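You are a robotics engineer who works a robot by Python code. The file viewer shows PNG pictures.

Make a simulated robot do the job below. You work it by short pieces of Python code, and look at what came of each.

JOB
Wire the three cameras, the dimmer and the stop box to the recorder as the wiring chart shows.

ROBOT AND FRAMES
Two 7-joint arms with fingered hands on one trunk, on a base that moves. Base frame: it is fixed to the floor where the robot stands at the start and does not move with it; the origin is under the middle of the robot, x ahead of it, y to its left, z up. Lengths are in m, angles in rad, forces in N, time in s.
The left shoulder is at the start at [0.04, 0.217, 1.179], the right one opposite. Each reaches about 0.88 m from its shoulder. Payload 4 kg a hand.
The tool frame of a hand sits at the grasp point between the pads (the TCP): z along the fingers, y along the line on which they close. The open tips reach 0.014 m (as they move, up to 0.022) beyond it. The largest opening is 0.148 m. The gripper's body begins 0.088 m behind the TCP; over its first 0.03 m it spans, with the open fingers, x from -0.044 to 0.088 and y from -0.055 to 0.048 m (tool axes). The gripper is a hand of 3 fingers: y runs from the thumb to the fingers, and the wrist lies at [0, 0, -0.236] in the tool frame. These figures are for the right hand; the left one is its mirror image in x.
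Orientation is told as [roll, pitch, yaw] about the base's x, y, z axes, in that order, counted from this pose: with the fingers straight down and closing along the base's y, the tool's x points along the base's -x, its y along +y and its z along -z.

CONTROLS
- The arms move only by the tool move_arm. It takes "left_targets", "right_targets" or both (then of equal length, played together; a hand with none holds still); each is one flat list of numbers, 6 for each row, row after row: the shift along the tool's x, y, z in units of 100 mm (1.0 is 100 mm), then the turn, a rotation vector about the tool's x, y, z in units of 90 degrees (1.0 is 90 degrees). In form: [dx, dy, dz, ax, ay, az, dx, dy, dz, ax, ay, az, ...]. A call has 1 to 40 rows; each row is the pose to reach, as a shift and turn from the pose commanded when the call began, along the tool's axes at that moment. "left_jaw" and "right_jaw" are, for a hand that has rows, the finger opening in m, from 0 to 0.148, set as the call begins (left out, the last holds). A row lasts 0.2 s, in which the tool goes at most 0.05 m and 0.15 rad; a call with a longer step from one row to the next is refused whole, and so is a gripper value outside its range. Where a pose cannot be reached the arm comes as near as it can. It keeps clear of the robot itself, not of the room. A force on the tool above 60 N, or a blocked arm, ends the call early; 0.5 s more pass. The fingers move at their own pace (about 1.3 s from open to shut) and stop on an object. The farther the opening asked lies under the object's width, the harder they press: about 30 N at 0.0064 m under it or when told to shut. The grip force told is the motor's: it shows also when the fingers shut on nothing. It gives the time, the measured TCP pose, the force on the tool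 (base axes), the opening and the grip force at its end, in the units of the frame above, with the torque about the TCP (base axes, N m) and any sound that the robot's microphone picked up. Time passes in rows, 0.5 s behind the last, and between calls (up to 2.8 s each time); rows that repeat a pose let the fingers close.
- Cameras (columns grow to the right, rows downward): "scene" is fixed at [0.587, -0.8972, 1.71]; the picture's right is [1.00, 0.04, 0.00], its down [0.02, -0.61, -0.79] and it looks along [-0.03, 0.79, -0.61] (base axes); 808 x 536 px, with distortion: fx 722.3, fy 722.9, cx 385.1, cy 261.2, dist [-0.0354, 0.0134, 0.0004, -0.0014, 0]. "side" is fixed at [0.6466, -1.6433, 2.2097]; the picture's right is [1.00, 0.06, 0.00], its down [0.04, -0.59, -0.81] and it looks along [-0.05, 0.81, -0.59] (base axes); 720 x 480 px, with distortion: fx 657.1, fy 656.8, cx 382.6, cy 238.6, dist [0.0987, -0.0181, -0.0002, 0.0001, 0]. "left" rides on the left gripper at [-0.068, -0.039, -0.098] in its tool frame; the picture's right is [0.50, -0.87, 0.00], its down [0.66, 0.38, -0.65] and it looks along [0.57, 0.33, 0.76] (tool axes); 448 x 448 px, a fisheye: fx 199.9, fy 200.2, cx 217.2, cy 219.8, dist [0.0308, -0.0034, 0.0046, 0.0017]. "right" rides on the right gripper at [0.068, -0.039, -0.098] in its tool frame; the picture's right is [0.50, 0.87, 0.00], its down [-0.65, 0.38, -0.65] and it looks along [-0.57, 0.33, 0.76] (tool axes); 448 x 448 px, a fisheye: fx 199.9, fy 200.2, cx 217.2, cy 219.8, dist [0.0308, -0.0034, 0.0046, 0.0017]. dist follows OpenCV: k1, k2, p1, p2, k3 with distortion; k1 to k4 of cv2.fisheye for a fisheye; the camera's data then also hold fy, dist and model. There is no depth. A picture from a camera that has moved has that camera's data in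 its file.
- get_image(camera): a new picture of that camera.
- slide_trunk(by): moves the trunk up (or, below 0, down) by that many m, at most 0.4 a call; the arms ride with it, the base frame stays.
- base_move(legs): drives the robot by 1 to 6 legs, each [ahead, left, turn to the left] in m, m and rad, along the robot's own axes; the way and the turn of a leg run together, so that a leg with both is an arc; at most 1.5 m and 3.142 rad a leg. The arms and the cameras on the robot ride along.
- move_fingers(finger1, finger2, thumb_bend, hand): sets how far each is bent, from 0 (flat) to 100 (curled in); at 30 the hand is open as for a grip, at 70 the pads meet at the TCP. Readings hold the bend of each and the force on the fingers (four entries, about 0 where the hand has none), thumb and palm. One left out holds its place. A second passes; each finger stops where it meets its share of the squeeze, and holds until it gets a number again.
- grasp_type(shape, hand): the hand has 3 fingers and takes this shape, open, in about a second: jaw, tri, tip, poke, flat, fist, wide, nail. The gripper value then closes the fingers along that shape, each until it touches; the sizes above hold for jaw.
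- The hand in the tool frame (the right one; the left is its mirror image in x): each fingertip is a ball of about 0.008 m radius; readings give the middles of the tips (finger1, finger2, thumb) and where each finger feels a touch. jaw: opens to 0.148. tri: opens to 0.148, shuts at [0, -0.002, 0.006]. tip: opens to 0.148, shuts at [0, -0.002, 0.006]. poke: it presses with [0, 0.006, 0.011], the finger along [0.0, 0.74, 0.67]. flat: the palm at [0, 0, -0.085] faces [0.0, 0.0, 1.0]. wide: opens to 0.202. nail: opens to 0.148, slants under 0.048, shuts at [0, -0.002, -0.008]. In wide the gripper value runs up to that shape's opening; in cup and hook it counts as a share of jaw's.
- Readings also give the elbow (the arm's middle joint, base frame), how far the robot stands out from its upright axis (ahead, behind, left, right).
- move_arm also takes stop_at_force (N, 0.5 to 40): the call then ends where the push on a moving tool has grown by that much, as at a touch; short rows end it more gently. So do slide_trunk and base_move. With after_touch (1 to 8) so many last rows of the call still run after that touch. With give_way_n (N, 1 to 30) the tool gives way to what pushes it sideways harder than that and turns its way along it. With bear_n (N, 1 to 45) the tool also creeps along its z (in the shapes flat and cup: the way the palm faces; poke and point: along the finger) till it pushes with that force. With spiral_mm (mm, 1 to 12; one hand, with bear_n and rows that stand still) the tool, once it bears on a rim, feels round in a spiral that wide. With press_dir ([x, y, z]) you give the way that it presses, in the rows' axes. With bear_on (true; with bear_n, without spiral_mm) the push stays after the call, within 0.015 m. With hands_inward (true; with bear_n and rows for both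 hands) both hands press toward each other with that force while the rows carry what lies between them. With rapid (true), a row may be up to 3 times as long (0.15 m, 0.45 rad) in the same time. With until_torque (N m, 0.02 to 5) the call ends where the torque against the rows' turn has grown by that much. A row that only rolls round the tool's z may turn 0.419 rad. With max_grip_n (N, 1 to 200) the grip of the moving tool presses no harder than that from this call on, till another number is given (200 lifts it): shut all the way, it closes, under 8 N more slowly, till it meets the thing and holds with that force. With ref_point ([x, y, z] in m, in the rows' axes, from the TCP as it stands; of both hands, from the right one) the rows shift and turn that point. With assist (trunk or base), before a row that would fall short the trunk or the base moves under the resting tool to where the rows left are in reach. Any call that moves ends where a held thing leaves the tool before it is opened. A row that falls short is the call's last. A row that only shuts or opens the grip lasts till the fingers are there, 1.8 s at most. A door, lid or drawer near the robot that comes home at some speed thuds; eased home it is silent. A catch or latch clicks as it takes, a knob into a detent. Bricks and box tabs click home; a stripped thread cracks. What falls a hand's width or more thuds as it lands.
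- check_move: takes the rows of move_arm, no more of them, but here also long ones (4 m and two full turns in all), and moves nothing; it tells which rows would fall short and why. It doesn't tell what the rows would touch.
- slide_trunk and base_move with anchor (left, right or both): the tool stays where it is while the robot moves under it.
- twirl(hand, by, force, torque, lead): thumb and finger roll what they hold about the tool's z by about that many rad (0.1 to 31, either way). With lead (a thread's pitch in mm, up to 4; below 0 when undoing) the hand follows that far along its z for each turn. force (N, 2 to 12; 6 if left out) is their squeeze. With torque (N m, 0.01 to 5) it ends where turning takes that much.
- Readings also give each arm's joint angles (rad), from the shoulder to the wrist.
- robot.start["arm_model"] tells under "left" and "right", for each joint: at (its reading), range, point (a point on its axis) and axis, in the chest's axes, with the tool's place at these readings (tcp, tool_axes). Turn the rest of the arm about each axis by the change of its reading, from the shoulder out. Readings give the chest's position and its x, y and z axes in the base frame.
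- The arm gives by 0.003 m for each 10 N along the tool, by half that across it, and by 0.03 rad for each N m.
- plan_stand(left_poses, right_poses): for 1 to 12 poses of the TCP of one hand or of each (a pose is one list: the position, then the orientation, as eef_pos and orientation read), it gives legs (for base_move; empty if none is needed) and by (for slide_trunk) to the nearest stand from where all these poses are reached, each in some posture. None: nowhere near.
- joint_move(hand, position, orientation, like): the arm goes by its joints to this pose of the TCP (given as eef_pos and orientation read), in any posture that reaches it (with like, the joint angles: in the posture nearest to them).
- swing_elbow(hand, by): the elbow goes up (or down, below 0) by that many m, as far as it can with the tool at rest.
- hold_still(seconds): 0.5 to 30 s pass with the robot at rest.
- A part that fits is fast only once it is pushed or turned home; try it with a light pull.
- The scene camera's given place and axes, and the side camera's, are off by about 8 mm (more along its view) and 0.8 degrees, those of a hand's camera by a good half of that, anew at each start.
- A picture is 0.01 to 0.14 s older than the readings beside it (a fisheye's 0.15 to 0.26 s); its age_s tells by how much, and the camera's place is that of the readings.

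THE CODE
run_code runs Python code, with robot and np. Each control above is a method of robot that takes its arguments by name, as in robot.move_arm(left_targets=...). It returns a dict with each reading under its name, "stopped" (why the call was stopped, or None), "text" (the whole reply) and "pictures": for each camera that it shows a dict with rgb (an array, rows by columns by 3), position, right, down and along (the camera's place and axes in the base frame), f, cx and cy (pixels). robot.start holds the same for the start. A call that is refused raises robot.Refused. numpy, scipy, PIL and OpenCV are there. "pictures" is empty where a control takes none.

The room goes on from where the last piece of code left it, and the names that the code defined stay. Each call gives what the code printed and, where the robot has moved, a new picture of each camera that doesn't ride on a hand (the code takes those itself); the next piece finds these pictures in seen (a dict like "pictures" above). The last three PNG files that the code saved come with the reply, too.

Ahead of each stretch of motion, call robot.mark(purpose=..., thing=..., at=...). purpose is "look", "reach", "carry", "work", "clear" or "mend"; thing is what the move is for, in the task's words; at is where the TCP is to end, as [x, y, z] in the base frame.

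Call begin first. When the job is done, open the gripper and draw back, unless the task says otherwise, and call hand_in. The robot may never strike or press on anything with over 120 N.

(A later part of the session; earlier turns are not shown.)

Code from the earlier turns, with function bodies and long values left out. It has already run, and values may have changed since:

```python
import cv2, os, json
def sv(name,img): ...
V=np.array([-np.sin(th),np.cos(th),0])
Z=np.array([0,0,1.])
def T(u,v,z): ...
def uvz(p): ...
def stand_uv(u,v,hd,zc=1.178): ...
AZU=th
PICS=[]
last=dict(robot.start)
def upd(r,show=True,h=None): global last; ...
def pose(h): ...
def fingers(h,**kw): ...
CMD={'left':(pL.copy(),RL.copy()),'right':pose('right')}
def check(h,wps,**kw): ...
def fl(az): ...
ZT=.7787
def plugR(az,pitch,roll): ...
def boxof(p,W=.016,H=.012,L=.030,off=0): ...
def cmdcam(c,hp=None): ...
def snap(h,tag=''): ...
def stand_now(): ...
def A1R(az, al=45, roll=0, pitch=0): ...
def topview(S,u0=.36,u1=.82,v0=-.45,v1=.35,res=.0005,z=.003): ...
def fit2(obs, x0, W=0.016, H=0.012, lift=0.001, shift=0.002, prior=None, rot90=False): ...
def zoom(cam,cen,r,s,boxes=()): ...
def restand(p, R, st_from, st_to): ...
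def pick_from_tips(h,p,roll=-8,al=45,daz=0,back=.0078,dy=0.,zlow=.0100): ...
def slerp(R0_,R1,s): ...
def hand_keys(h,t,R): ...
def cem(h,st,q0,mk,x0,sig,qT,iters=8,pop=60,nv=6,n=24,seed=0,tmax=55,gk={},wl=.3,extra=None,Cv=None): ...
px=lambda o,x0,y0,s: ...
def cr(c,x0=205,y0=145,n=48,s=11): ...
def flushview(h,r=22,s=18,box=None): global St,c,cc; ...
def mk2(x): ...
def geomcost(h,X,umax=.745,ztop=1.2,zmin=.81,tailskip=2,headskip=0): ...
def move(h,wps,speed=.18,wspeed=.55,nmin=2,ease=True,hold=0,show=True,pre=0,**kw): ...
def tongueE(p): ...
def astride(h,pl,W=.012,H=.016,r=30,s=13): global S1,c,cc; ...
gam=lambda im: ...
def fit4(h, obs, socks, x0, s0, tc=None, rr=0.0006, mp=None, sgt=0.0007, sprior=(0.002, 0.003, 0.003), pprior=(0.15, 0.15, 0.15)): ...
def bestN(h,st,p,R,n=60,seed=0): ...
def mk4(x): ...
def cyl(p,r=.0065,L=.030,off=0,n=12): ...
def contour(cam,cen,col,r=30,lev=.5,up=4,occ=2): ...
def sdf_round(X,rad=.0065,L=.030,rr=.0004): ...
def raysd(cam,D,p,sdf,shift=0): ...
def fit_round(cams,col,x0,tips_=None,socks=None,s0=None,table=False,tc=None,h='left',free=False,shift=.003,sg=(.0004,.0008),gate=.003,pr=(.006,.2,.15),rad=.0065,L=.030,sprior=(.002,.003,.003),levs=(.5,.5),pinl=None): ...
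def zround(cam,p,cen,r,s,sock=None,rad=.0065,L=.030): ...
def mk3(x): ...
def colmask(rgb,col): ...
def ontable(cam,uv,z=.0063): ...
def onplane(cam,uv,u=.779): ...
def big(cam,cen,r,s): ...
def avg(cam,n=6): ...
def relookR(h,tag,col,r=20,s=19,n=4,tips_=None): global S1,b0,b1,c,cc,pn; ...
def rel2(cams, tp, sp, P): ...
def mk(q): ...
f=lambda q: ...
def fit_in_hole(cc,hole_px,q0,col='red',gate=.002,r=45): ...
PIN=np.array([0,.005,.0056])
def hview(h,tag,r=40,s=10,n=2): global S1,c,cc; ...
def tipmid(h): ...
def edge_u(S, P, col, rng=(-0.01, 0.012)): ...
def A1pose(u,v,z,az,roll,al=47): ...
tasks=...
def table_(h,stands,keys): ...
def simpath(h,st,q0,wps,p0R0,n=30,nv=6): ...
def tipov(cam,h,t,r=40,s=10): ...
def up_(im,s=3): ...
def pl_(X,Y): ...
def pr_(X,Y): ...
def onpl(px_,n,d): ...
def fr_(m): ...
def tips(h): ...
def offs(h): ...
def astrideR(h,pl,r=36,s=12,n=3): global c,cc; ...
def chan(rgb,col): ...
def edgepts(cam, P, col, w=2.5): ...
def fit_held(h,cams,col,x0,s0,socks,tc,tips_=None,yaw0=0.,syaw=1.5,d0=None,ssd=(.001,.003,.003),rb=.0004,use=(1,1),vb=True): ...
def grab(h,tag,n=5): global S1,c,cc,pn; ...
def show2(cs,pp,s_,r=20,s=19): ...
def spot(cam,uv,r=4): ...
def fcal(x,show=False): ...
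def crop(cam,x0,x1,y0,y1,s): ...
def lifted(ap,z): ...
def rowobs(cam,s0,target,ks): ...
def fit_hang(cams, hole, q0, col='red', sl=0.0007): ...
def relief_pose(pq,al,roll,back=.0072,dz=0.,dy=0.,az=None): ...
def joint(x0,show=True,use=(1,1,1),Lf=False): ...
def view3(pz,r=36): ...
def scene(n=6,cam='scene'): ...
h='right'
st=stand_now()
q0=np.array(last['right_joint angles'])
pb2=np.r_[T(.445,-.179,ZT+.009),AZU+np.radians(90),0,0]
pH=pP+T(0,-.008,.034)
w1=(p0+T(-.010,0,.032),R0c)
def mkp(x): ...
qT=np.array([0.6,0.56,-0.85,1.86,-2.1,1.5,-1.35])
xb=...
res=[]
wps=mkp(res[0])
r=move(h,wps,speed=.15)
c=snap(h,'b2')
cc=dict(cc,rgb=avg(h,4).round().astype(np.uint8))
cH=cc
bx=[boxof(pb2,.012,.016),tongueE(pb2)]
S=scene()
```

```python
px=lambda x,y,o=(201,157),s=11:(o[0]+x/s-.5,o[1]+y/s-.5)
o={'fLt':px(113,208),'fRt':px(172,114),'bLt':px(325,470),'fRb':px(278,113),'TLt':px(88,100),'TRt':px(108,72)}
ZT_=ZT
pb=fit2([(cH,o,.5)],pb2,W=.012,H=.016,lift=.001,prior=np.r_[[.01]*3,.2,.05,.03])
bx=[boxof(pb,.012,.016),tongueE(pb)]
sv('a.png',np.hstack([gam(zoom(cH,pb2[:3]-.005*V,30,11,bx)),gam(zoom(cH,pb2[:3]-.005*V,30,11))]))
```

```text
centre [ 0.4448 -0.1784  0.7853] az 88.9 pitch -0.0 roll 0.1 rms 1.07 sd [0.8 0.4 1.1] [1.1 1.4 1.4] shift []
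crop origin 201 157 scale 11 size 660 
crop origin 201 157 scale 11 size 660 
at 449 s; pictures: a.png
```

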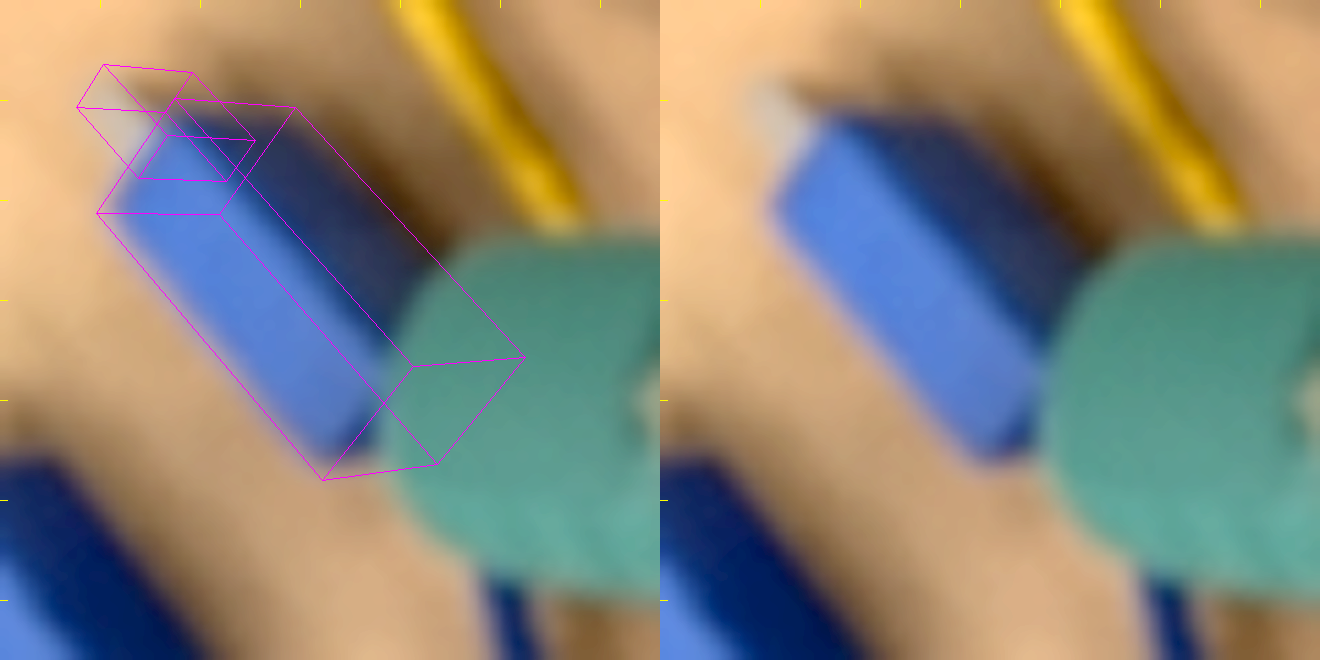

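```python
for k in('p3L','LEFT'):
    p,R=tasks[k]; print(k,'x',uvz(R[:,0]).round(2),'y',uvz(R[:,1]).round(2),'z',uvz(R[:,2]).round(2)); K,rr=hand_keys(h,p,R); print([uvz(a).round(3).tolist() for a in K])
for roll in(-90,-82,82):
    R=A1R(0,47,roll); print(roll,'x',uvz(R[:,0]).round(2),'z',uvz(R[:,2]).round(2))
print([ (c_.get('tag'),c_['hand']) for c_ in PICS][-200:])
```

```text
p3L x [-0. -0.  1.] y [-0.68 -0.73 -0.  ] z [ 0.73 -0.68 -0.  ]
[[0.803, -0.007, 0.835], [0.773, 0.027, 0.835], [0.754, 0.066, 0.835], [0.702, 0.009, 0.88], [0.702, 0.009, 0.79], [0.704, 0.097, 0.903], [0.669, 0.077, 0.835], [0.577, 0.163, 0.835]]
LEFT x [-0. -0. -1.] y [-0.68  0.73 -0.  ] z [ 0.73  0.68 -0.  ]
[[0.803, 0.321, 0.835], [0.773, 0.287, 0.835], [0.754, 0.249, 0.835], [0.702, 0.305, 0.79], [0.702, 0.305, 0.88], [0.704, 0.217, 0.767], [0.669, 0.238, 0.835], [0.577, 0.152, 0.835]]
-90 x [-0. -0.  1.] z [ 0.73 -0.68 -0.  ]
-82 x [ 0.   -0.14  0.99] z [ 0.73 -0.68 -0.09]
82 x [ 0.   -0.14 -0.99] z [ 0.73  0.68 -0.09]
[('start', 'left'), ('start', 'right'), ('stand1', 'left'), ('stand1', 'right'), ('shape', 'left'), ('pre1', 'left'), ('w2a', 'left'), ('w2b', 'left'), ('w2b2', 'left'), ('w2c', 'left'), ('w2d', 'left'), ('curl', 'left'), ('pre2', 'left'), ('w2e', 'left'), ('w2f', 'left'), ('w2g', 'left'), ('p4a', 'left'), ('p4b', 'left'), ('p4c', 'left'), ('p4d', 'left'), ('p4e', 'left'), ('ctx', 'left'), ('row', 'left'), ('pre', 'left'), ('ins', 'left'), ('ins', 'left'), ('v', 'left'), ('v', 'left'), ('v', 'left'), ('v', 'left'), ('v', 'left'), ('v', 'left'), ('v', 'left'), ('v', 'left'), ('v', 'left'), ('v', 'left'), ('v', 'left'), ('v', 'left'), ('v', 'left'), ('v', 'left'), ('down', 'left'), ('w2down', 'left'), ('x', 'left'), ('w2down', 'left'), ('w2down', 'left'), ('w2pre', 'left'),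 ('l', 'left'), ('l', 'left'), ('l', 'left'), ('l', 'left'), ('pre', 'left'), ('l', 'left'), ('pre', 'left'), ('pre', 'left'), ('pre', 'left'), ('pre', 'left'), ('pre', 'left'), ('v', 'left'), ('v', 'left'), ('v', 'left'), ('v', 'left'), ('l', 'left'), ('l', 'left'), ('l', 'left'), ('g', 'left'), ('l', 'left'), ('g', 'left'), ('l', 'left'), ('l', 'left'), ('l', 'left'), ('l', 'left'), ('l', 'left'), ('g', 'left'), ('c', 'left'), ('c', 'left'), ('row6', 'left'), ('row6', 'left'), ('pre', 'left'), ('row6', 'left'), ('row6', 'left'), ('v', 'left'), ('v', 'left'), ('v', 'left'), ('v', 'left'), ('l', 'left'), ('g', 'left'), ('l', 'left'), ('g', 'left'), ('l', 'left'), ('g', 'left'), ('g', 'left'), ('lost', 'left'), ('cord', 'left'), ('cord', 'left'), ('cord', 'left'), ('cord', 'left'), ('cord', 'left'), ('cord', 'left'), ('cord', 'left'), ('park', 'right'), ('cord', 'left'), ('cord', 'left'), ('cord', 'left'), ('cord', 'left'), ('g', 'left'), ('l', 'left'), ('l', 'left'), ('g', 'left'), ('l', 'left'), ('g', 'left'), ('midA', 'left'), ('midB', 'left'), ('midC', 'left'), ('midD', 'left'), ('midE', 'left'), ('midF', 'left'), ('midG', 'left'), ('v', 'left'), ('v', 'left'), ('w1', 'left'), ('g', 'left'), ('g', 'left'), ('w1b', 'left'), ('w1c', 'left'), ('g', 'left'), ('g', 'left'), ('rigA', 'left'), ('rigB', 'left'), ('rigC', 'left'), ('v', 'left'), ('v', 'left'), ('v', 'left'), ('v', 'left'), ('v', 'left'), ('r1', 'left'), ('r1', 'left'), ('g', 'left'), ('g', 'left'), ('stopA', 'left'), ('g', 'left'), ('g', 'left'), ('g', 'left'), ('g', 'left'), ('g', 'left'), ('stopB', 'left'), ('g', 'left'), ('t', 'left'), ('g', 'left'), ('g', 'left'), ('g', 'left'), ('g', 'left'), ('r1 hover', 'left'), ('g', 'left'), ('g', 'left'), ('stop pre', 'left'), ('stop 4', 'left'), ('stop in', 'left'),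 ('stop in2', 'left'), ('stop in3', 'left'), ('stop rel', 'left'), ('stop re', 'left'), ('stop re2', 'left'), ('stop p1', 'left'), ('stop p2', 'left'), ('stop p3', 'left'), ('stop pull', 'left'), ('r2 hover', 'right'), ('g', 'right'), ('g', 'right'), ('g', 'right'), ('p7 pre', 'right'), ('p7 5', 'right'), ('p7 in', 'right'), ('r2 fallen', 'right'), ('g', 'right'), ('g', 'right'), ('g', 'right'), ('p7 pre2', 'right'), ('p7 5b', 'right'), ('p7 1b', 'right'), ('p7 inb', 'right'), ('p7 inc', 'right'), ('p7 re', 'right'), ('aux', 'left'), ('p7 re2', 'right'), ('p7 re3', 'right'), ('p7 line', 'right'), ('p7 p1', 'right'), ('p7 p2', 'right'), ('p7 pull', 'right'), ('', 'right'), ('', 'left'), ('b2', 'right')]
at 449 s; pictures: none, as the robot has not moved
```

```python
pb=np.r_[T(.4458,-.1789,ZT+.0088),AZU+np.radians(89),0,0]
fingers(h,finger1=66,finger2=66,thumb_bend=62)
print(last['right_fingertips'])
pt,Rt=pick_from_tips(h,pb,roll=8,al=47,back=.0080,zlow=.0102)
print(uvz(pt))
f_,l_=fl(pb[3])
pre=pt+Z*.012-f_*.002
robot.mark(purpose='reach',thing='blue lead plug',at=[float(a) for a in pt])
r=move(h,[(pre,Rt)],speed=.06,hold=2)
```

```text
bend [66.0, 66.0, 56.0] rho [0.0153 0.0148 0.0603] z [0.006  0.0062 0.0116] ff [0.1, 0.0, 0.0, 0.0, 0.0, 0.0] sep 25.3 touch None
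[[0.0131, 0.008, 0.006], [-0.0122, 0.0083, 0.0062], [0.0001, -0.0603, 0.0116]]
[ 0.4464 -0.2019  0.8006]
t 452.0 right uvz [ 0.4462 -0.2045  0.8123] F [-0.5  0.  -0.2] w 0.0196 gf 0.0 q [ 1.16  0.75 -1.68  1.84 -1.44  0.86 -1.15]
  rows 4 err mm [-0.2 -0.6 -0.3] rot [ 0.007  0.001 -0.002]
at 452 s; pictures: scene, side
```

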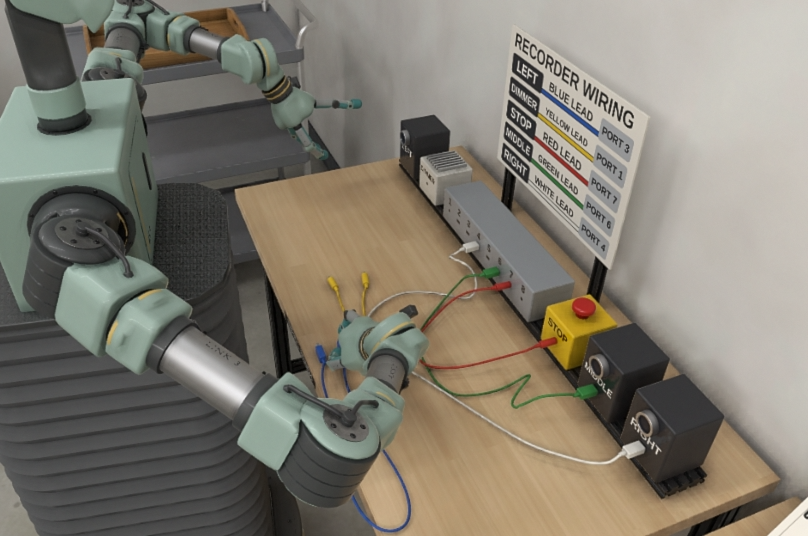

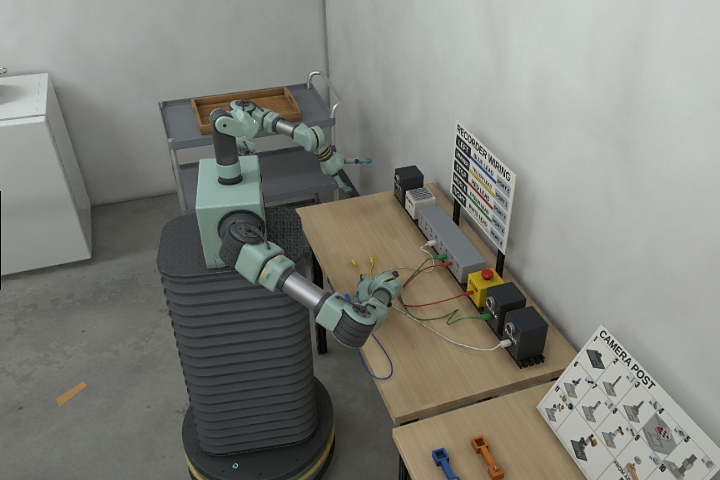

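```python
def astr(pl,W=.012,H=.016,r=38,s=9):
    global c,cc
    c=snap(h,'g'); cc=cmdcam(c); cc=dict(cc,rgb=avg(h,4).round().astype(np.uint8))
    t=np.array(last[h+'_fingertips']); pt_,Rt_=CMD[h]; R=plugR(*pl[3:6]); print('tips in plug frame (cmd)',(((pt_+t@Rt_.T)-pl[:3])@R*1000).round(1).tolist())
    bx=[boxof(pl,W,H)]; cen=pl[:3]-R[:,0]*.008
    sv('a.png',np.hstack([gam(zoom(cc,cen,r,s,bx)),gam(zoom(cc,cen,r,s))]))
astr(pb)
```

```text
tips in plug frame (cmd) [[-26.1, -12.6, 13.4], [-26.1, 12.6, 16.6], [-4.0, -3.2, 38.9]]
crop origin 189 155 scale 9 size 684 
crop origin 189 155 scale 9 size 684
at 452 s; pictures: a.png
```

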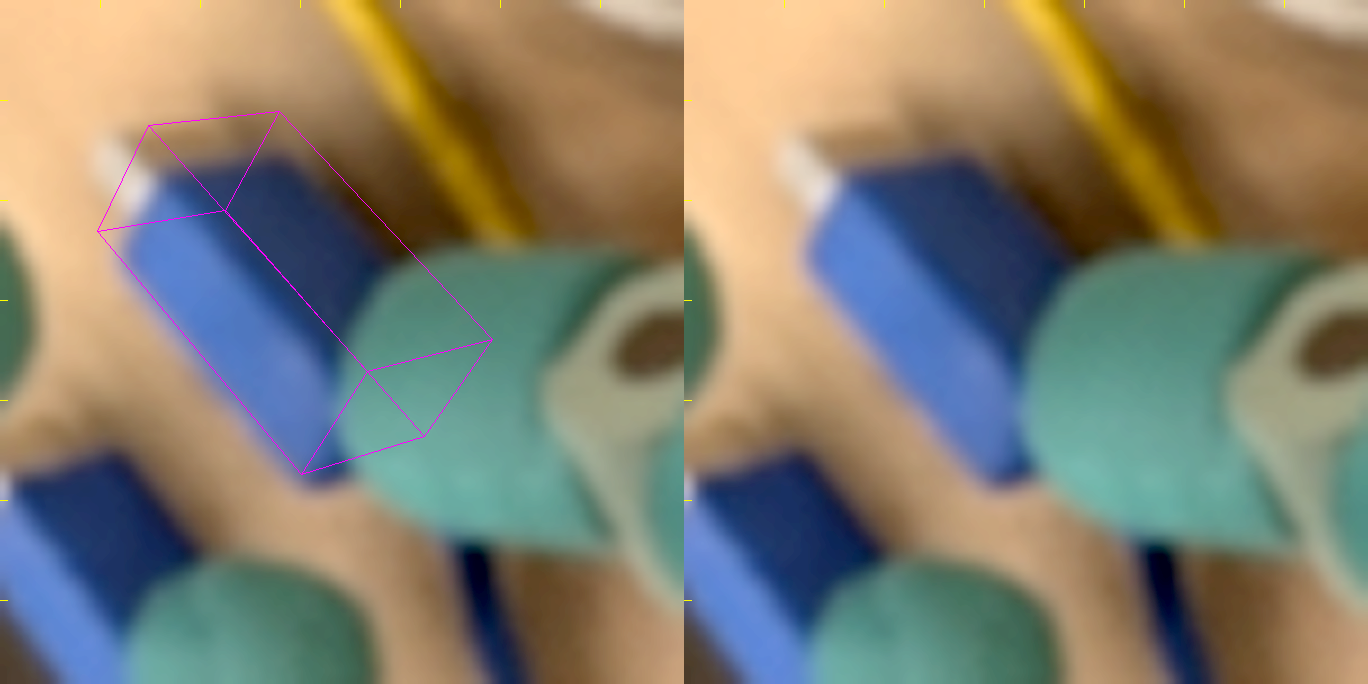

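```python
px=lambda x,y,o=(189,155),s=9:(o[0]+x/s-.5,o[1]+y/s-.5)
o={'fLt':px(119,252),'fRt':px(162,172),'bLt':px(312,494),'fRb':px(287,151),'TLt':px(96,165),'TRt':px(113,135)}
for lift in(.0005,.003):
    pb_=fit2([(cc,o,.5)],pb,W=.012,H=.016,lift=lift,prior=np.r_[[.01]*3,.2,.05,.03])
pb_=fit2([(cc,o,.5)],pb,W=.012,H=.016,lift=0,prior=np.r_[.01,.01,.0005,.2,.05,.03])
cm=cmdcam(c,hp=pose(h)); cm['rgb']=cc['rgb']
pb_m=fit2([(cm,o,.5)],pb,W=.012,H=.016,lift=0,prior=np.r_[.01,.01,.0005,.2,.05,.03])
bx=[boxof(pb_,.012,.016),tongueE(pb_)]; cen=pb[:3]-f_*.008
sv('a.png',np.hstack([gam(zoom(cc,cen,38,9,bx)),gam(zoom(cc,cen,38,9))])); tips(h)
```

```text
centre [ 0.444  -0.1811  0.7869] az 90.7 pitch -2.0 roll -0.2 rms 0.88 sd [0.7 0.2 0.6] [1.2 1.2 1.3] shift []
centre [ 0.4413 -0.1789  0.7836] az 88.9 pitch -0.5 roll -0.8 rms 0.74 sd [1.7 0.5 1.7] [1.5 1.4 1.3] shift []
centre [ 0.4442 -0.1812  0.7872] az 91.1 pitch -2.6 roll -0.5 rms 0.92 sd [0.6 0.3 0.5] [1.1 1.  1.3] shift []
centre [ 0.4442 -0.1817  0.7872] az 91.0 pitch -2.3 roll -0.6 rms 0.93 sd [0.6 0.3 0.5] [1.1 1.  1.3] shift []
crop origin 189 155 scale 9 size 684 
crop origin 189 155 scale 9 size 684 
bend [66.0, 66.0, 62.0] rho [0.0153 0.0148 0.0246] z [0.006  0.0062 0.0058] ff [0.0, 0.0, 0.0, 0.0, 0.1, 0.1] sep 25.3 touch None
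at 452 s; pictures: a.png
```

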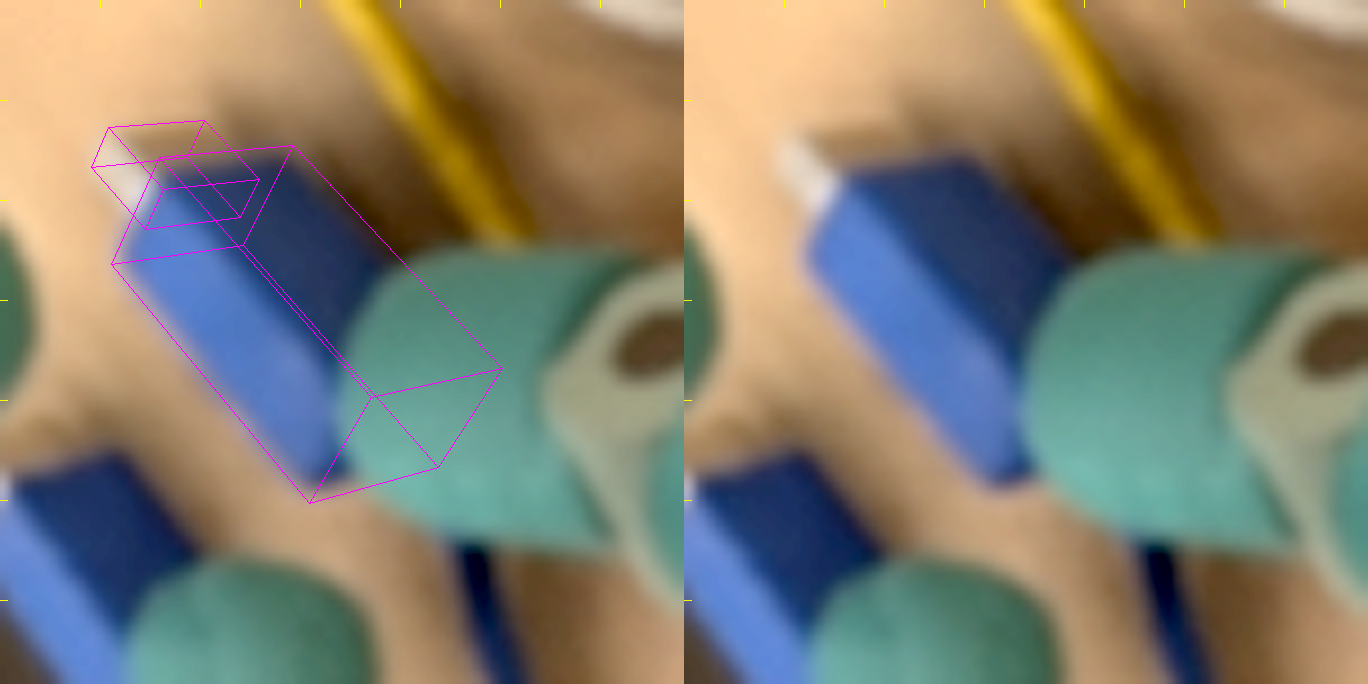

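```python
pb=np.r_[T(.4443,-.1811,ZT+.0088),AZU+np.radians(90),0,0]
pt,Rt=pick_from_tips(h,pb,roll=8,al=47,back=.0078,zlow=.0100)
print(uvz(pt))
r=move(h,[(pt,Rt)],speed=.03,hold=3)
print(uvz(last['right_mean force']).round(1)); tips(h)
```

```text
[ 0.4453 -0.2039  0.8004]
t 453.3 right uvz [ 0.4447 -0.2046  0.8006] F [ 0.6 -1.2  3.2] w 0.0166 gf 0.1 q [ 1.14  0.73 -1.68  1.81 -1.43  0.86 -1.2 ]
  rows 6 err mm [-0.6 -0.7  0.2] rot [ 0.006  0.001 -0.005]
[ 0.8 -1.5  2.4]
bend [67.0, 66.0, 62.0] rho [0.0133 0.0148 0.0235] z [0.0049 0.0062 0.0064] ff [0.0, 0.0, 0.0, 0.0, 0.1, 0.0] sep 24.1 touch None
at 453 s; pictures: scene, side
```

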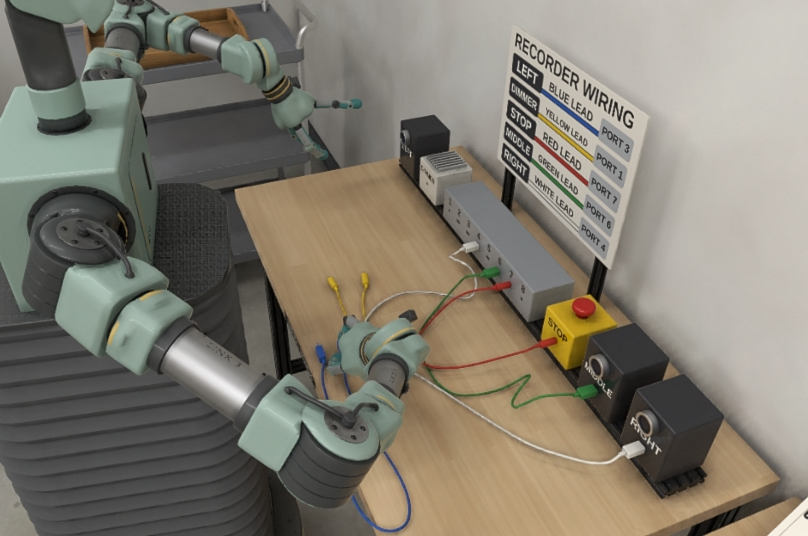

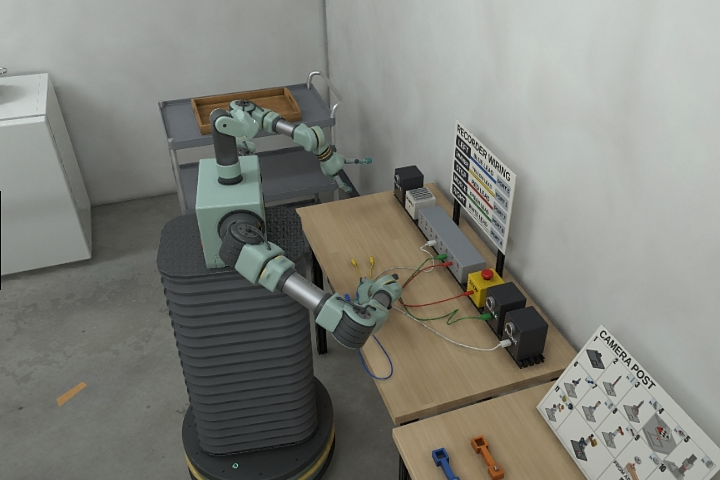

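```python
astr(pb)
```

```text
tips in plug frame (cmd) [[-23.4, -11.6, 3.5], [-23.9, 12.6, 4.4], [-2.1, -3.1, 25.5]]
crop origin 180 160 scale 9 size 684 
crop origin 180 160 scale 9 size 684
at 453 s; pictures: a.png
```

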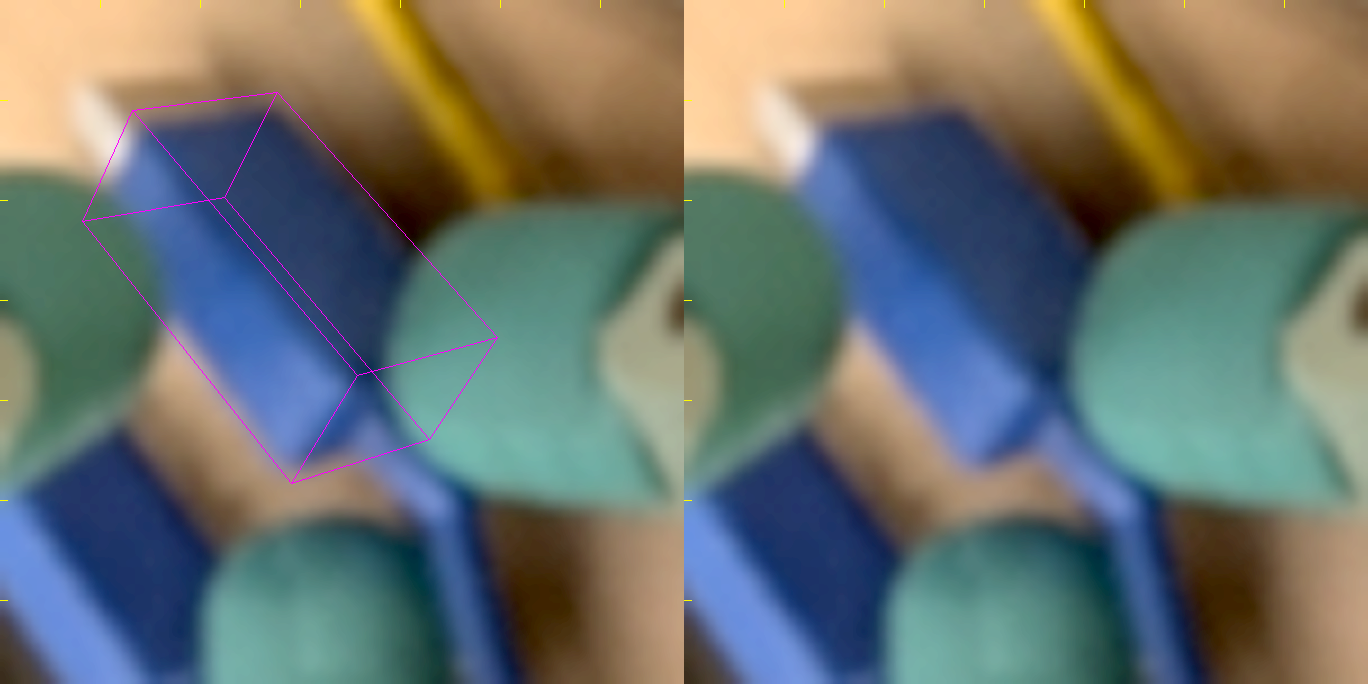

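```python
tsave=last['right_fingertips']; last['right_fingertips']=[[0.0131, 0.008, 0.006], [-0.0122, 0.0083, 0.0062],tsave[2]]
pt,Rt=pick_from_tips(h,pb,roll=1.5,al=45,back=.0076,zlow=.0100)
last['right_fingertips']=tsave
print(uvz(pt))
r=move(h,[(pt,Rt)],speed=.02,wspeed=.25,hold=3)
print(uvz(last['right_mean force']).round(1)); tips(h); print(last['right_fingertips'])
```

```text
[ 0.4441 -0.2034  0.7989]
t 454.6 right uvz [ 0.4442 -0.2043  0.7995] F [0.  0.  0.9] w 0.0167 gf 0.0 q [ 1.16  0.75 -1.72  1.9  -1.58  0.77 -1.08]
  rows 6 err mm [ 0.1 -0.9  0.6] rot [0.003 0.002 0.003]
[-0.3  0.   1.3]
bend [67.0, 66.0, 62.0] rho [0.0133 0.0148 0.0235] z [0.0049 0.0062 0.0064] ff [0.0, 0.1, 0.0, 0.0, 0.0, 0.0] sep 24.1 touch None
[[0.0118, 0.0061, 0.0049], [-0.0122, 0.0083, 0.0062], [0.0004, -0.0235, 0.0064]]
at 455 s; pictures: scene, side
```

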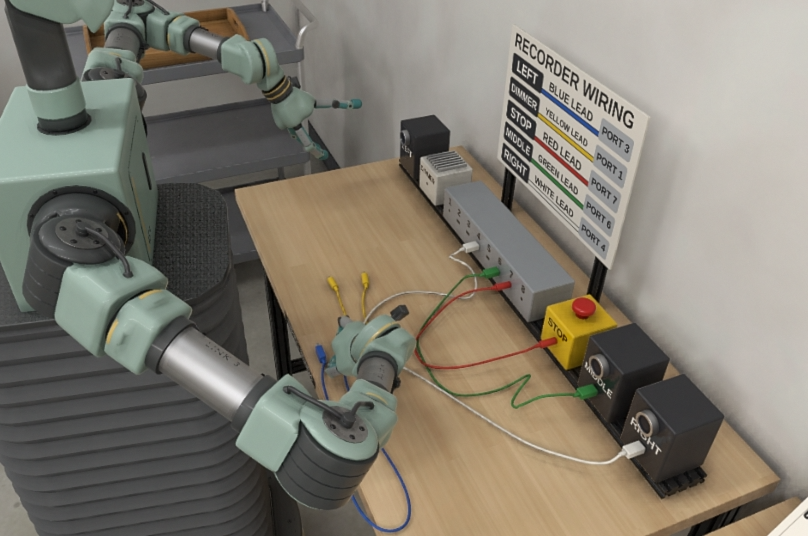

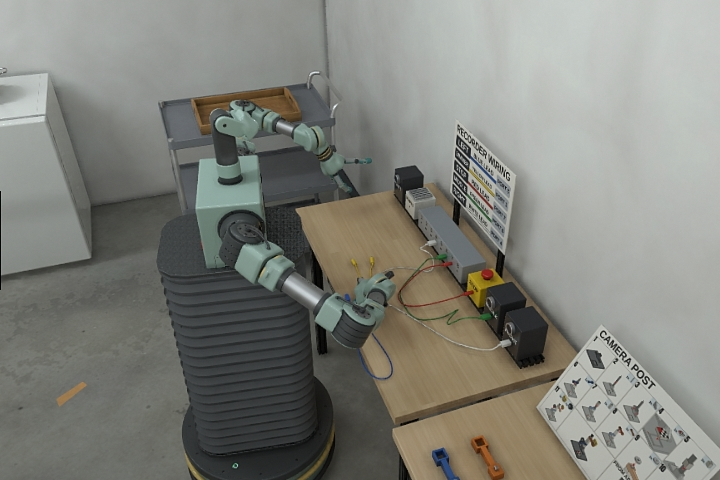

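```python
astr(pb)
```

```text
tips in plug frame (cmd) [[-23.2, -11.4, 3.4], [-23.8, 12.7, 1.5], [-1.2, -0.5, 23.5]]
crop origin 178 161 scale 9 size 684 
crop origin 178 161 scale 9 size 684
at 455 s; pictures: a.png
```

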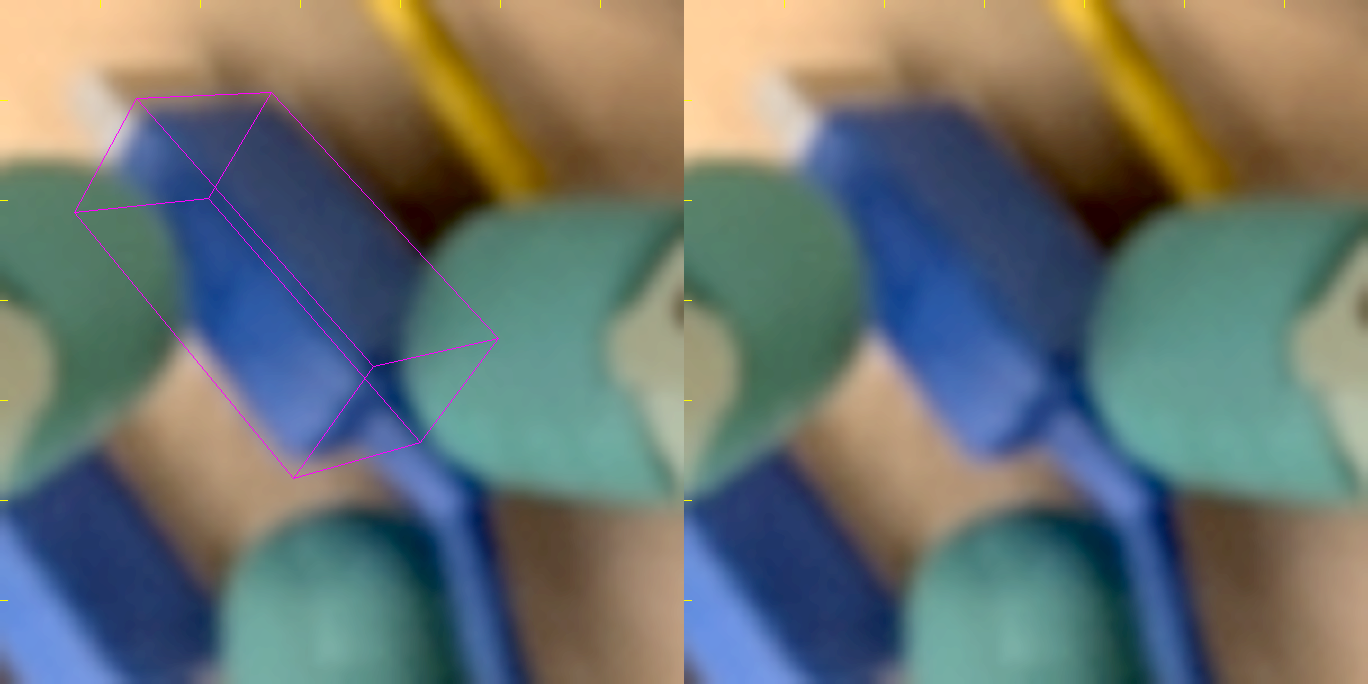

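```python
r=upd(robot.hold_still(seconds=.8),show=False); print(uvz(last['right_mean force']).round(2),uvz(last['left_mean force']).round(2)); tips(h); print(uvz(last['right_torque']).round(3))
```

```text
[-0.37 -0.32  1.25] [-0.08  0.23 -0.02]
bend [67.0, 66.0, 62.0] rho [0.0133 0.0148 0.0235] z [0.0049 0.0062 0.0064] ff [0.0, 0.0, 0.1, 0.0, 0.0, 0.0] sep 24.1 touch None
[-0.007 -0.041 -0.01 ]
at 455 s; pictures: scene, side
```

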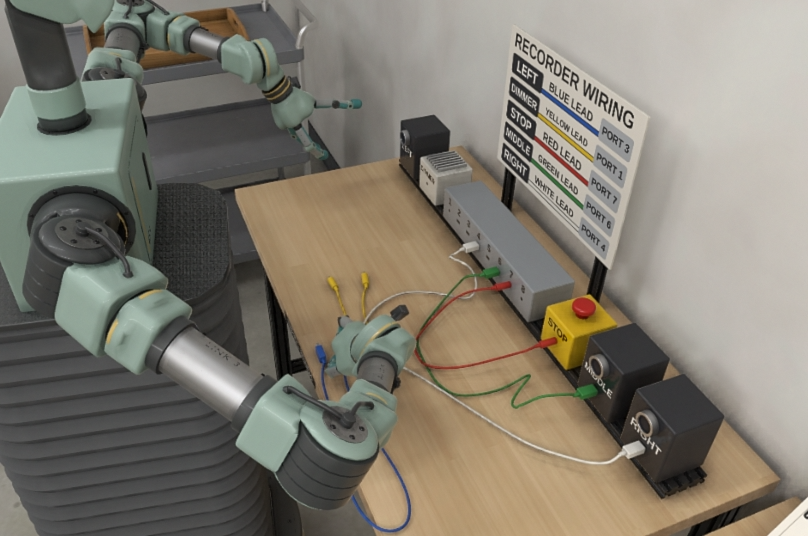

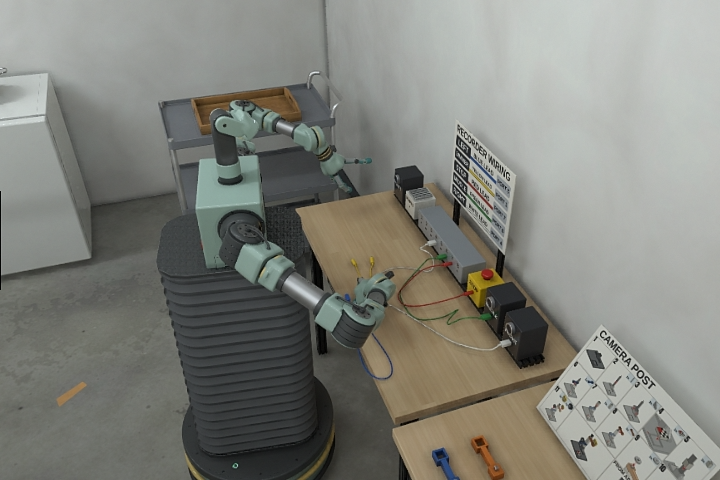

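```python
m=CMD[h][0]+CMD[h][1]@PIN; Rt=A1R(90,45,0.3); pt=m-Rt@PIN+Z*.0005
r=move(h,[(pt,Rt)],speed=.01,wspeed=.2,hold=2,max_grip_n=14); print(uvz(last['right_mean force']).round(1))
fingers(h,finger1=71,finger2=71); offs(h)
```

```text
t 456.3 right uvz [ 0.444  -0.2043  0.7995] F [-1.6 -0.5  0.4] w 0.0168 gf 0.0 q [ 1.16  0.76 -1.72  1.91 -1.6   0.75 -1.08]
  rows 4 err mm [-0.  -0.9  0.1] rot [0.002 0.003 0.004]
[0.  0.6 0.3]
bend [69.0, 69.0, 62.0] rho [0.0092 0.0111 0.0235] z [0.0069 0.0067 0.0064] ff [6.4, 5.3, 0.0, 0.0, 0.0, 0.0] sep 18.5 touch [[0.0025, 0.0046, 0.0079], [-0.0028, 0.005, 0.0083], None]
tips [[8.5, 3.6, 6.9], [-9.9, 5.1, 6.7]] touch-centre [0.6 0.5 1.3] below axis 1.2 F [ 0.1 -0.   0.4]
at 458 s; pictures: scene, side
```

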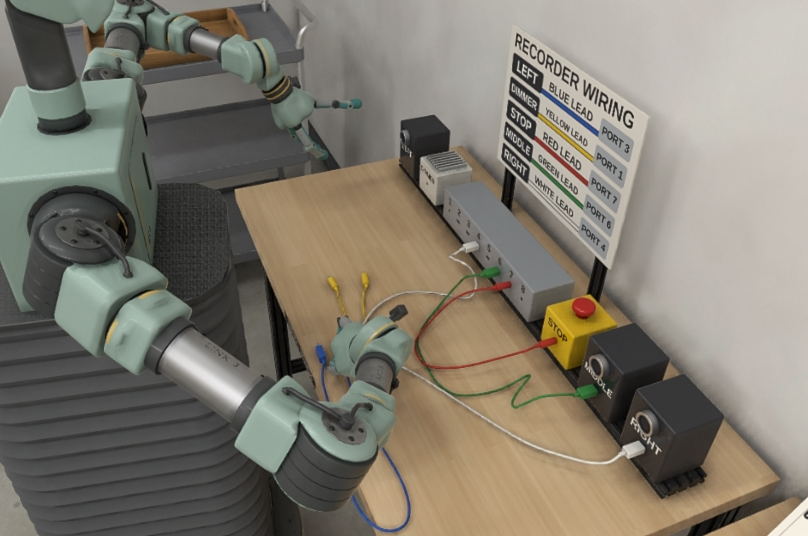

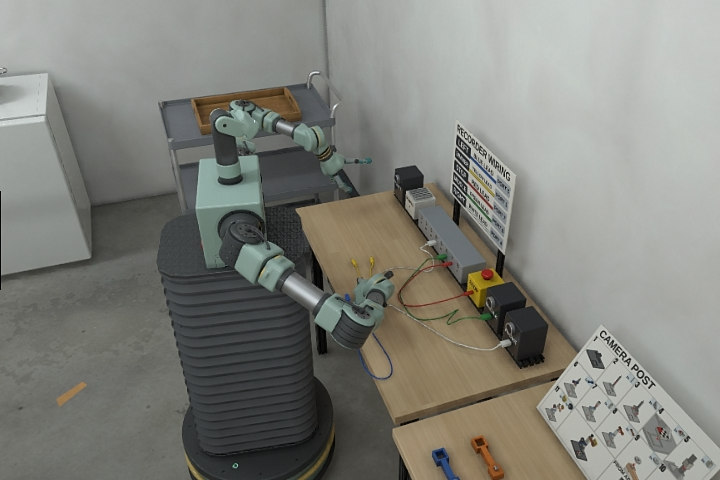

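```python
astr(pb)
```

```text
tips in plug frame (cmd) [[-20.0, -8.1, 4.5], [-21.2, 10.3, 3.6], [-1.2, -0.1, 24.0]]
crop origin 178 161 scale 9 size 684 
crop origin 178 161 scale 9 size 684
at 458 s; pictures: a.png
```

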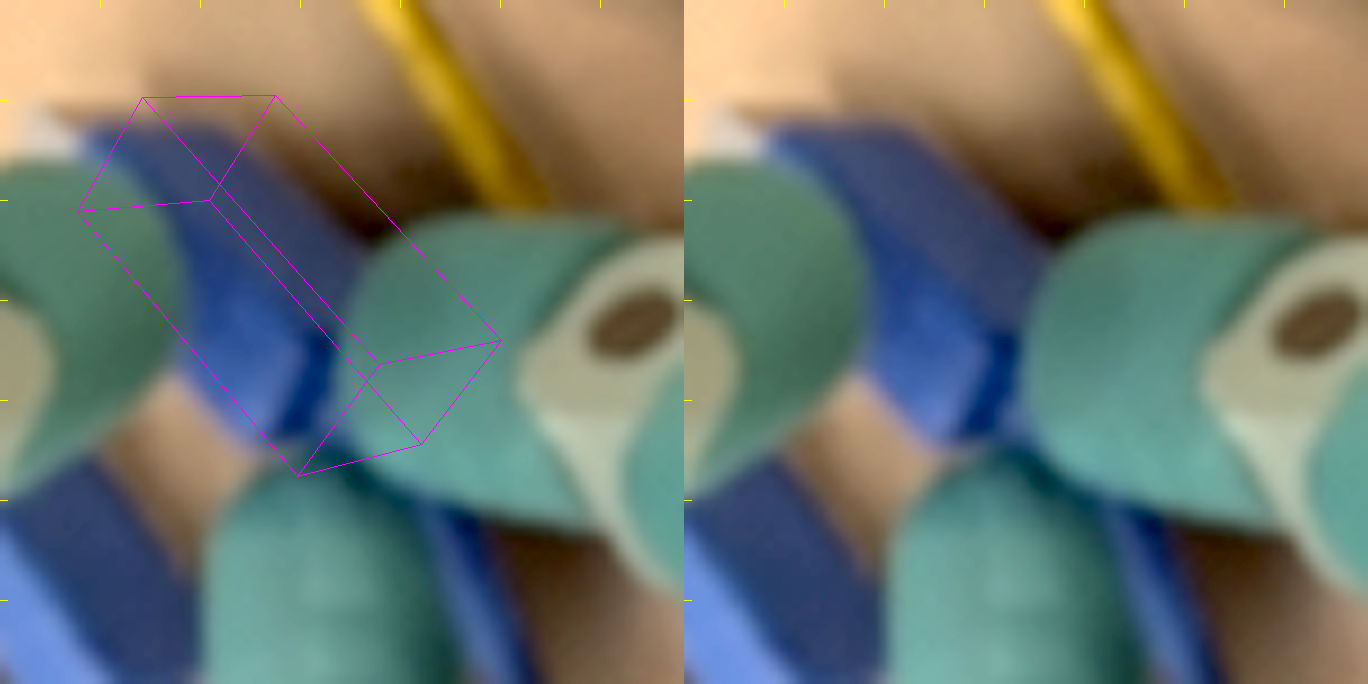

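```python
st=stand_now(); q0=np.array(last['right_joint angles']); p0,R0c=CMD[h]
print('left elbow',uvz(last['left_elbow']),'stands out',last['stands out'])
pL,RLf=A1pose(.535,-.175,.855,72,0,45)
wl=[(p0+T(.004,.003,.02),R0c),(pL,RLf)]
q1=simpath(h,st,q0,wl,CMD[h])
for (sv_,sh) in[(.22,.45),(.25,.45),(.25,.41),(.2,.55)]:
    print('stand',sv_,sh)
    s1=stand_uv(.07,sv_,sh,st[3]); sts=[tuple(np.array(st)+(np.array(s1)-np.array(st))*k) for k in(.25,.5,.75,1)]
    q2=simpath(h,st,q1,[restand(pL,RLf,s_,st) for s_ in sts],(pL,RLf))
    print('  left elbow',uvz(restand(np.array(last['left_elbow']),np.eye(3),st,s1)[0]),'left tcp',uvz(restand(*pose('left'),st,s1)[0]))
    p3,R3=A1pose(.78-.047-.025,-.0024,.834,0,-89,45); print('  p3 pre',bestN(h,s1,p3,R3)); 
    p3f,R3f=A1pose(.78-.033,-.0024,.834,0,-89,45); print('  p3 in',bestN(h,s1,p3f,R3f))
    simpath(h,s1,q2,[(pL+T(.07,.09,.04),slerp(RLf,R3,.5)),(p3+T(-.03,0,.02),slerp(RLf,R3,.95)),(p3,R3)],(pL,RLf))
```

```text
left elbow [0.2236 0.4677 1.1863] stands out [0.51, 0.276, 0.652, 0.513]
  end [ 1.26  0.66 -1.63  1.89 -1.88  0.75 -0.48] sign [1 1 1 1 1 1] step 0.02 min|q6| [0.75 0.76 0.57 0.76 0.76 0.49] margin [0.57 0.57 0.57 0.57 0.57 0.57] err 0.0000 T 0.8
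stand 0.22 0.45
  end [ 1.05  1.38 -1.43  1.48 -1.09  1.16 -1.86] sign [1 1 1 1 1 1] step 0.03 min|q6| [0.74 0.75 0.69 0.75 0.75 0.69] margin [0.62 0.62 0.62 0.62 0.62 0.62] err 0.0000 T 2.8
  left elbow [0.098  0.8052 1.1863] left tcp [0.4659 0.6846 0.9376]
  p3 pre {1: (0.62, [0.8, 0.22, -1.36, 1.16, 1.72, 2.22, -0.49]), -1: (0.61, [0.83, 0.23, -1.43, 1.16, 0.24, -2.26, -2.0])}
  p3 in {1: (0.55, [0.97, 0.15, -1.64, 0.94, 2.08, 2.11, -0.25]), -1: (0.55, [0.91, 0.15, -1.5, 0.94, 0.24, -2.07, -2.03])}
  end [ 1.44 -0.13 -2.55  1.26 -2.84  2.1   0.49] sign [1 1 1 1 1 1] step 0.24 min|q6| [0.76 0.82 0.74 0.79 0.79 0.76] margin [0.02 0.02 0.02 0.02 0.02 0.02] err 0.1618 T 3.5
stand 0.25 0.45
  end [ 1.05  1.37 -1.42  1.36 -1.08  1.26 -1.97] sign [1 1 1 1 1 1] step 0.04 min|q6| [0.74 0.75 0.7  0.75 0.75 0.7 ] margin [0.62 0.62 0.62 0.62 0.62 0.62] err 0.0000 T 3.0
  left elbow [0.098  0.8352 1.1863] left tcp [0.4659 0.7146 0.9376]
  p3 pre {1: (0.67, [0.72, 0.27, -1.21, 1.22, 1.68, 2.1, -0.49]), -1: (0.63, [0.83, 0.3, -1.43, 1.22, 0.24, -2.23, -2.0])}
  p3 in {1: (0.63, [0.92, 0.23, -1.52, 1.0, 2.0, 2.06, -0.27]), -1: (0.63, [0.91, 0.23, -1.5, 1.0, 0.23, -2.06, -2.03])}
  end [ 1.46 -0.08 -2.55  1.32 -2.84  2.08  0.54] sign [1 1 1 1 1 1] step 0.25 min|q6| [0.75 0.81 0.74 0.78 0.78 0.74] margin [0.02 0.02 0.02 0.02 0.02 0.02] err 0.1797 T 3.5
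stand 0.25 0.41
  end [ 1.08  1.31 -1.42  1.34 -1.12  1.29 -1.96] sign [1 1 1 1 1 1] step 0.04 min|q6| [0.75 0.75 0.7  0.75 0.75 0.7 ] margin [0.62 0.62 0.62 0.62 0.62 0.62] err 0.0000 T 2.9
  left elbow [0.1214 0.8337 1.1863] left tcp [0.4842 0.6984 0.9376]
  p3 pre {1: (0.65, [0.82, 0.25, -1.41, 1.17, 1.79, 2.16, -0.43]), -1: (0.65, [0.85, 0.25, -1.47, 1.17, 0.23, -2.19, -2.02])}
  p3 in {1: (0.57, [0.92, 0.17, -1.52, 0.94, 2.01, 2.0, -0.24]), -1: (0.57, [0.93, 0.17, -1.53, 0.94, 0.21, -2.01, -2.05])}
  end [ 1.44 -0.12 -2.55  1.27 -2.84  2.06  0.52] sign [1 1 1 1 1 1] step 0.24 min|q6| [0.78 0.87 0.75 0.82 0.82 0.77] margin [0.02 0.02 0.02 0.02 0.02 0.02] err 0.1676 T 3.5
stand 0.2 0.55
  end [ 0.99  1.52 -1.45  1.6  -0.98  1.03 -1.84] sign [1 1 1 1 1 1] step 0.03 min|q6| [0.74 0.75 0.68 0.75 0.75 0.67] margin [0.6 0.6 0.6 0.6 0.6 0.6] err 0.0000 T 3.0
  left elbow [0.0394 0.7851 1.1863] left tcp [0.4176 0.7018 0.9376]
  p3 pre {1: (0.65, [0.65, 0.25, -1.09, 1.24, 1.54, 2.18, -0.6]), -1: (0.57, [0.54, 0.17, -0.84, 1.24, -0.4, -1.97, -2.43])}
  p3 in {1: (0.64, [0.88, 0.24, -1.46, 1.04, 1.89, 2.21, -0.39]), -1: (0.64, [0.87, 0.24, -1.42, 1.04, 0.27, -2.2, -1.99])}
  end [ 1.45 -0.07 -2.55  1.33 -2.84  2.17  0.5 ] sign [1 1 1 1 1 1] step 0.27 min|q6| [0.68 0.68 0.68 0.68 0.68 0.68] margin [0.02 0.02 0.02 0.02 0.02 0.02] err 0.1774 T 3.5
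at 458 s; pictures: none, as the robot has not moved
```

```python
pL,RLf=A1pose(.545,-.15,.862,68,0,45)
wl=[(p0+T(.003,.002,.02),R0c),(pL,RLf)]
robot.mark(purpose='carry',thing='blue lead plug to port 3',at=[float(a) for a in pL])
r=move(h,wl,speed=.08,wspeed=.4,hold=1); tips(h); offs(h)
```

```text
t 459.9 right uvz [ 0.5441 -0.1502  0.8696] F [-0.3  1.2 -0.1] w 0.0142 gf 5.3 q [ 1.3   0.6  -1.66  1.91 -2.05  0.74 -0.21]
  rows 10 err mm [-0.7  0.2  0.1] rot [-0.003  0.002 -0.001]
bend [69.0, 68.0, 62.0] rho [0.0089 0.0092 0.0235] z [0.0072 0.0066 0.0064] ff [6.0, 5.3, 0.1, 0.0, 0.1, 0.0] sep 14.5 touch [[0.0031, 0.0064, 0.0082], [-0.0037, 0.0057, 0.0087], None]
tips [[7.3, 5.1, 7.2], [-7.2, 5.7, 6.6]] touch-centre [-0.4  0.6  1.5] below axis 1.5 F [-0.3  1.2 -0.1]
at 460 s; pictures: scene, side
```

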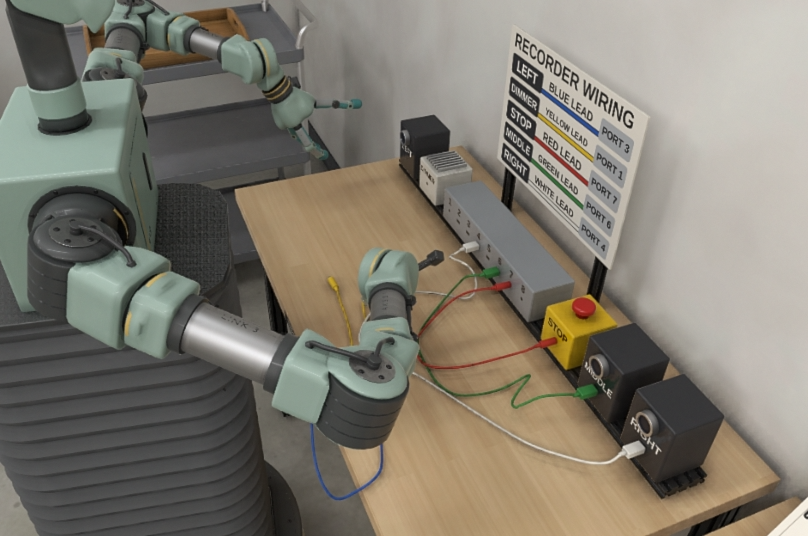

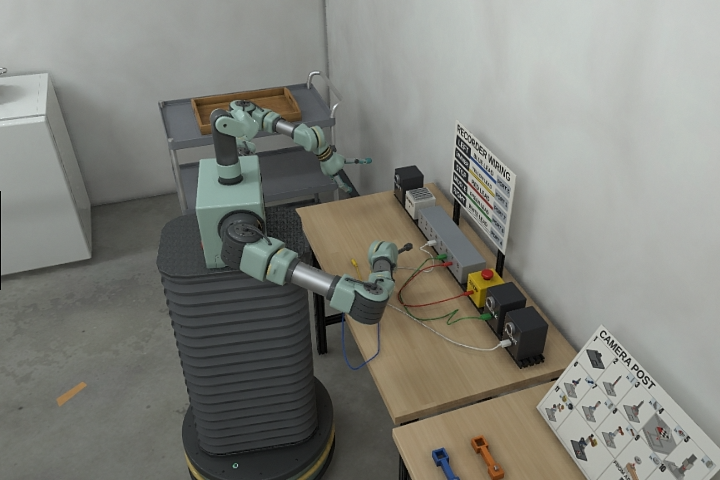

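```python
c=snap(h,'lift'); cc=cmdcam(c); cc=dict(cc,rgb=avg(h,4).round().astype(np.uint8))
sv('a.png',np.hstack([gam(cv2.resize(cc['rgb'][150:250,170:270],None,fx=7,fy=7,interpolation=cv2.INTER_CUBIC)),cv2.resize(cc['rgb'],(700,700),interpolation=cv2.INTER_CUBIC)]))
S=scene(3); sv('b.png',topview(S,.34,.86,-.62,.42,res=.0008))
```

```text
at 460 s; pictures: a.png, b.png
```

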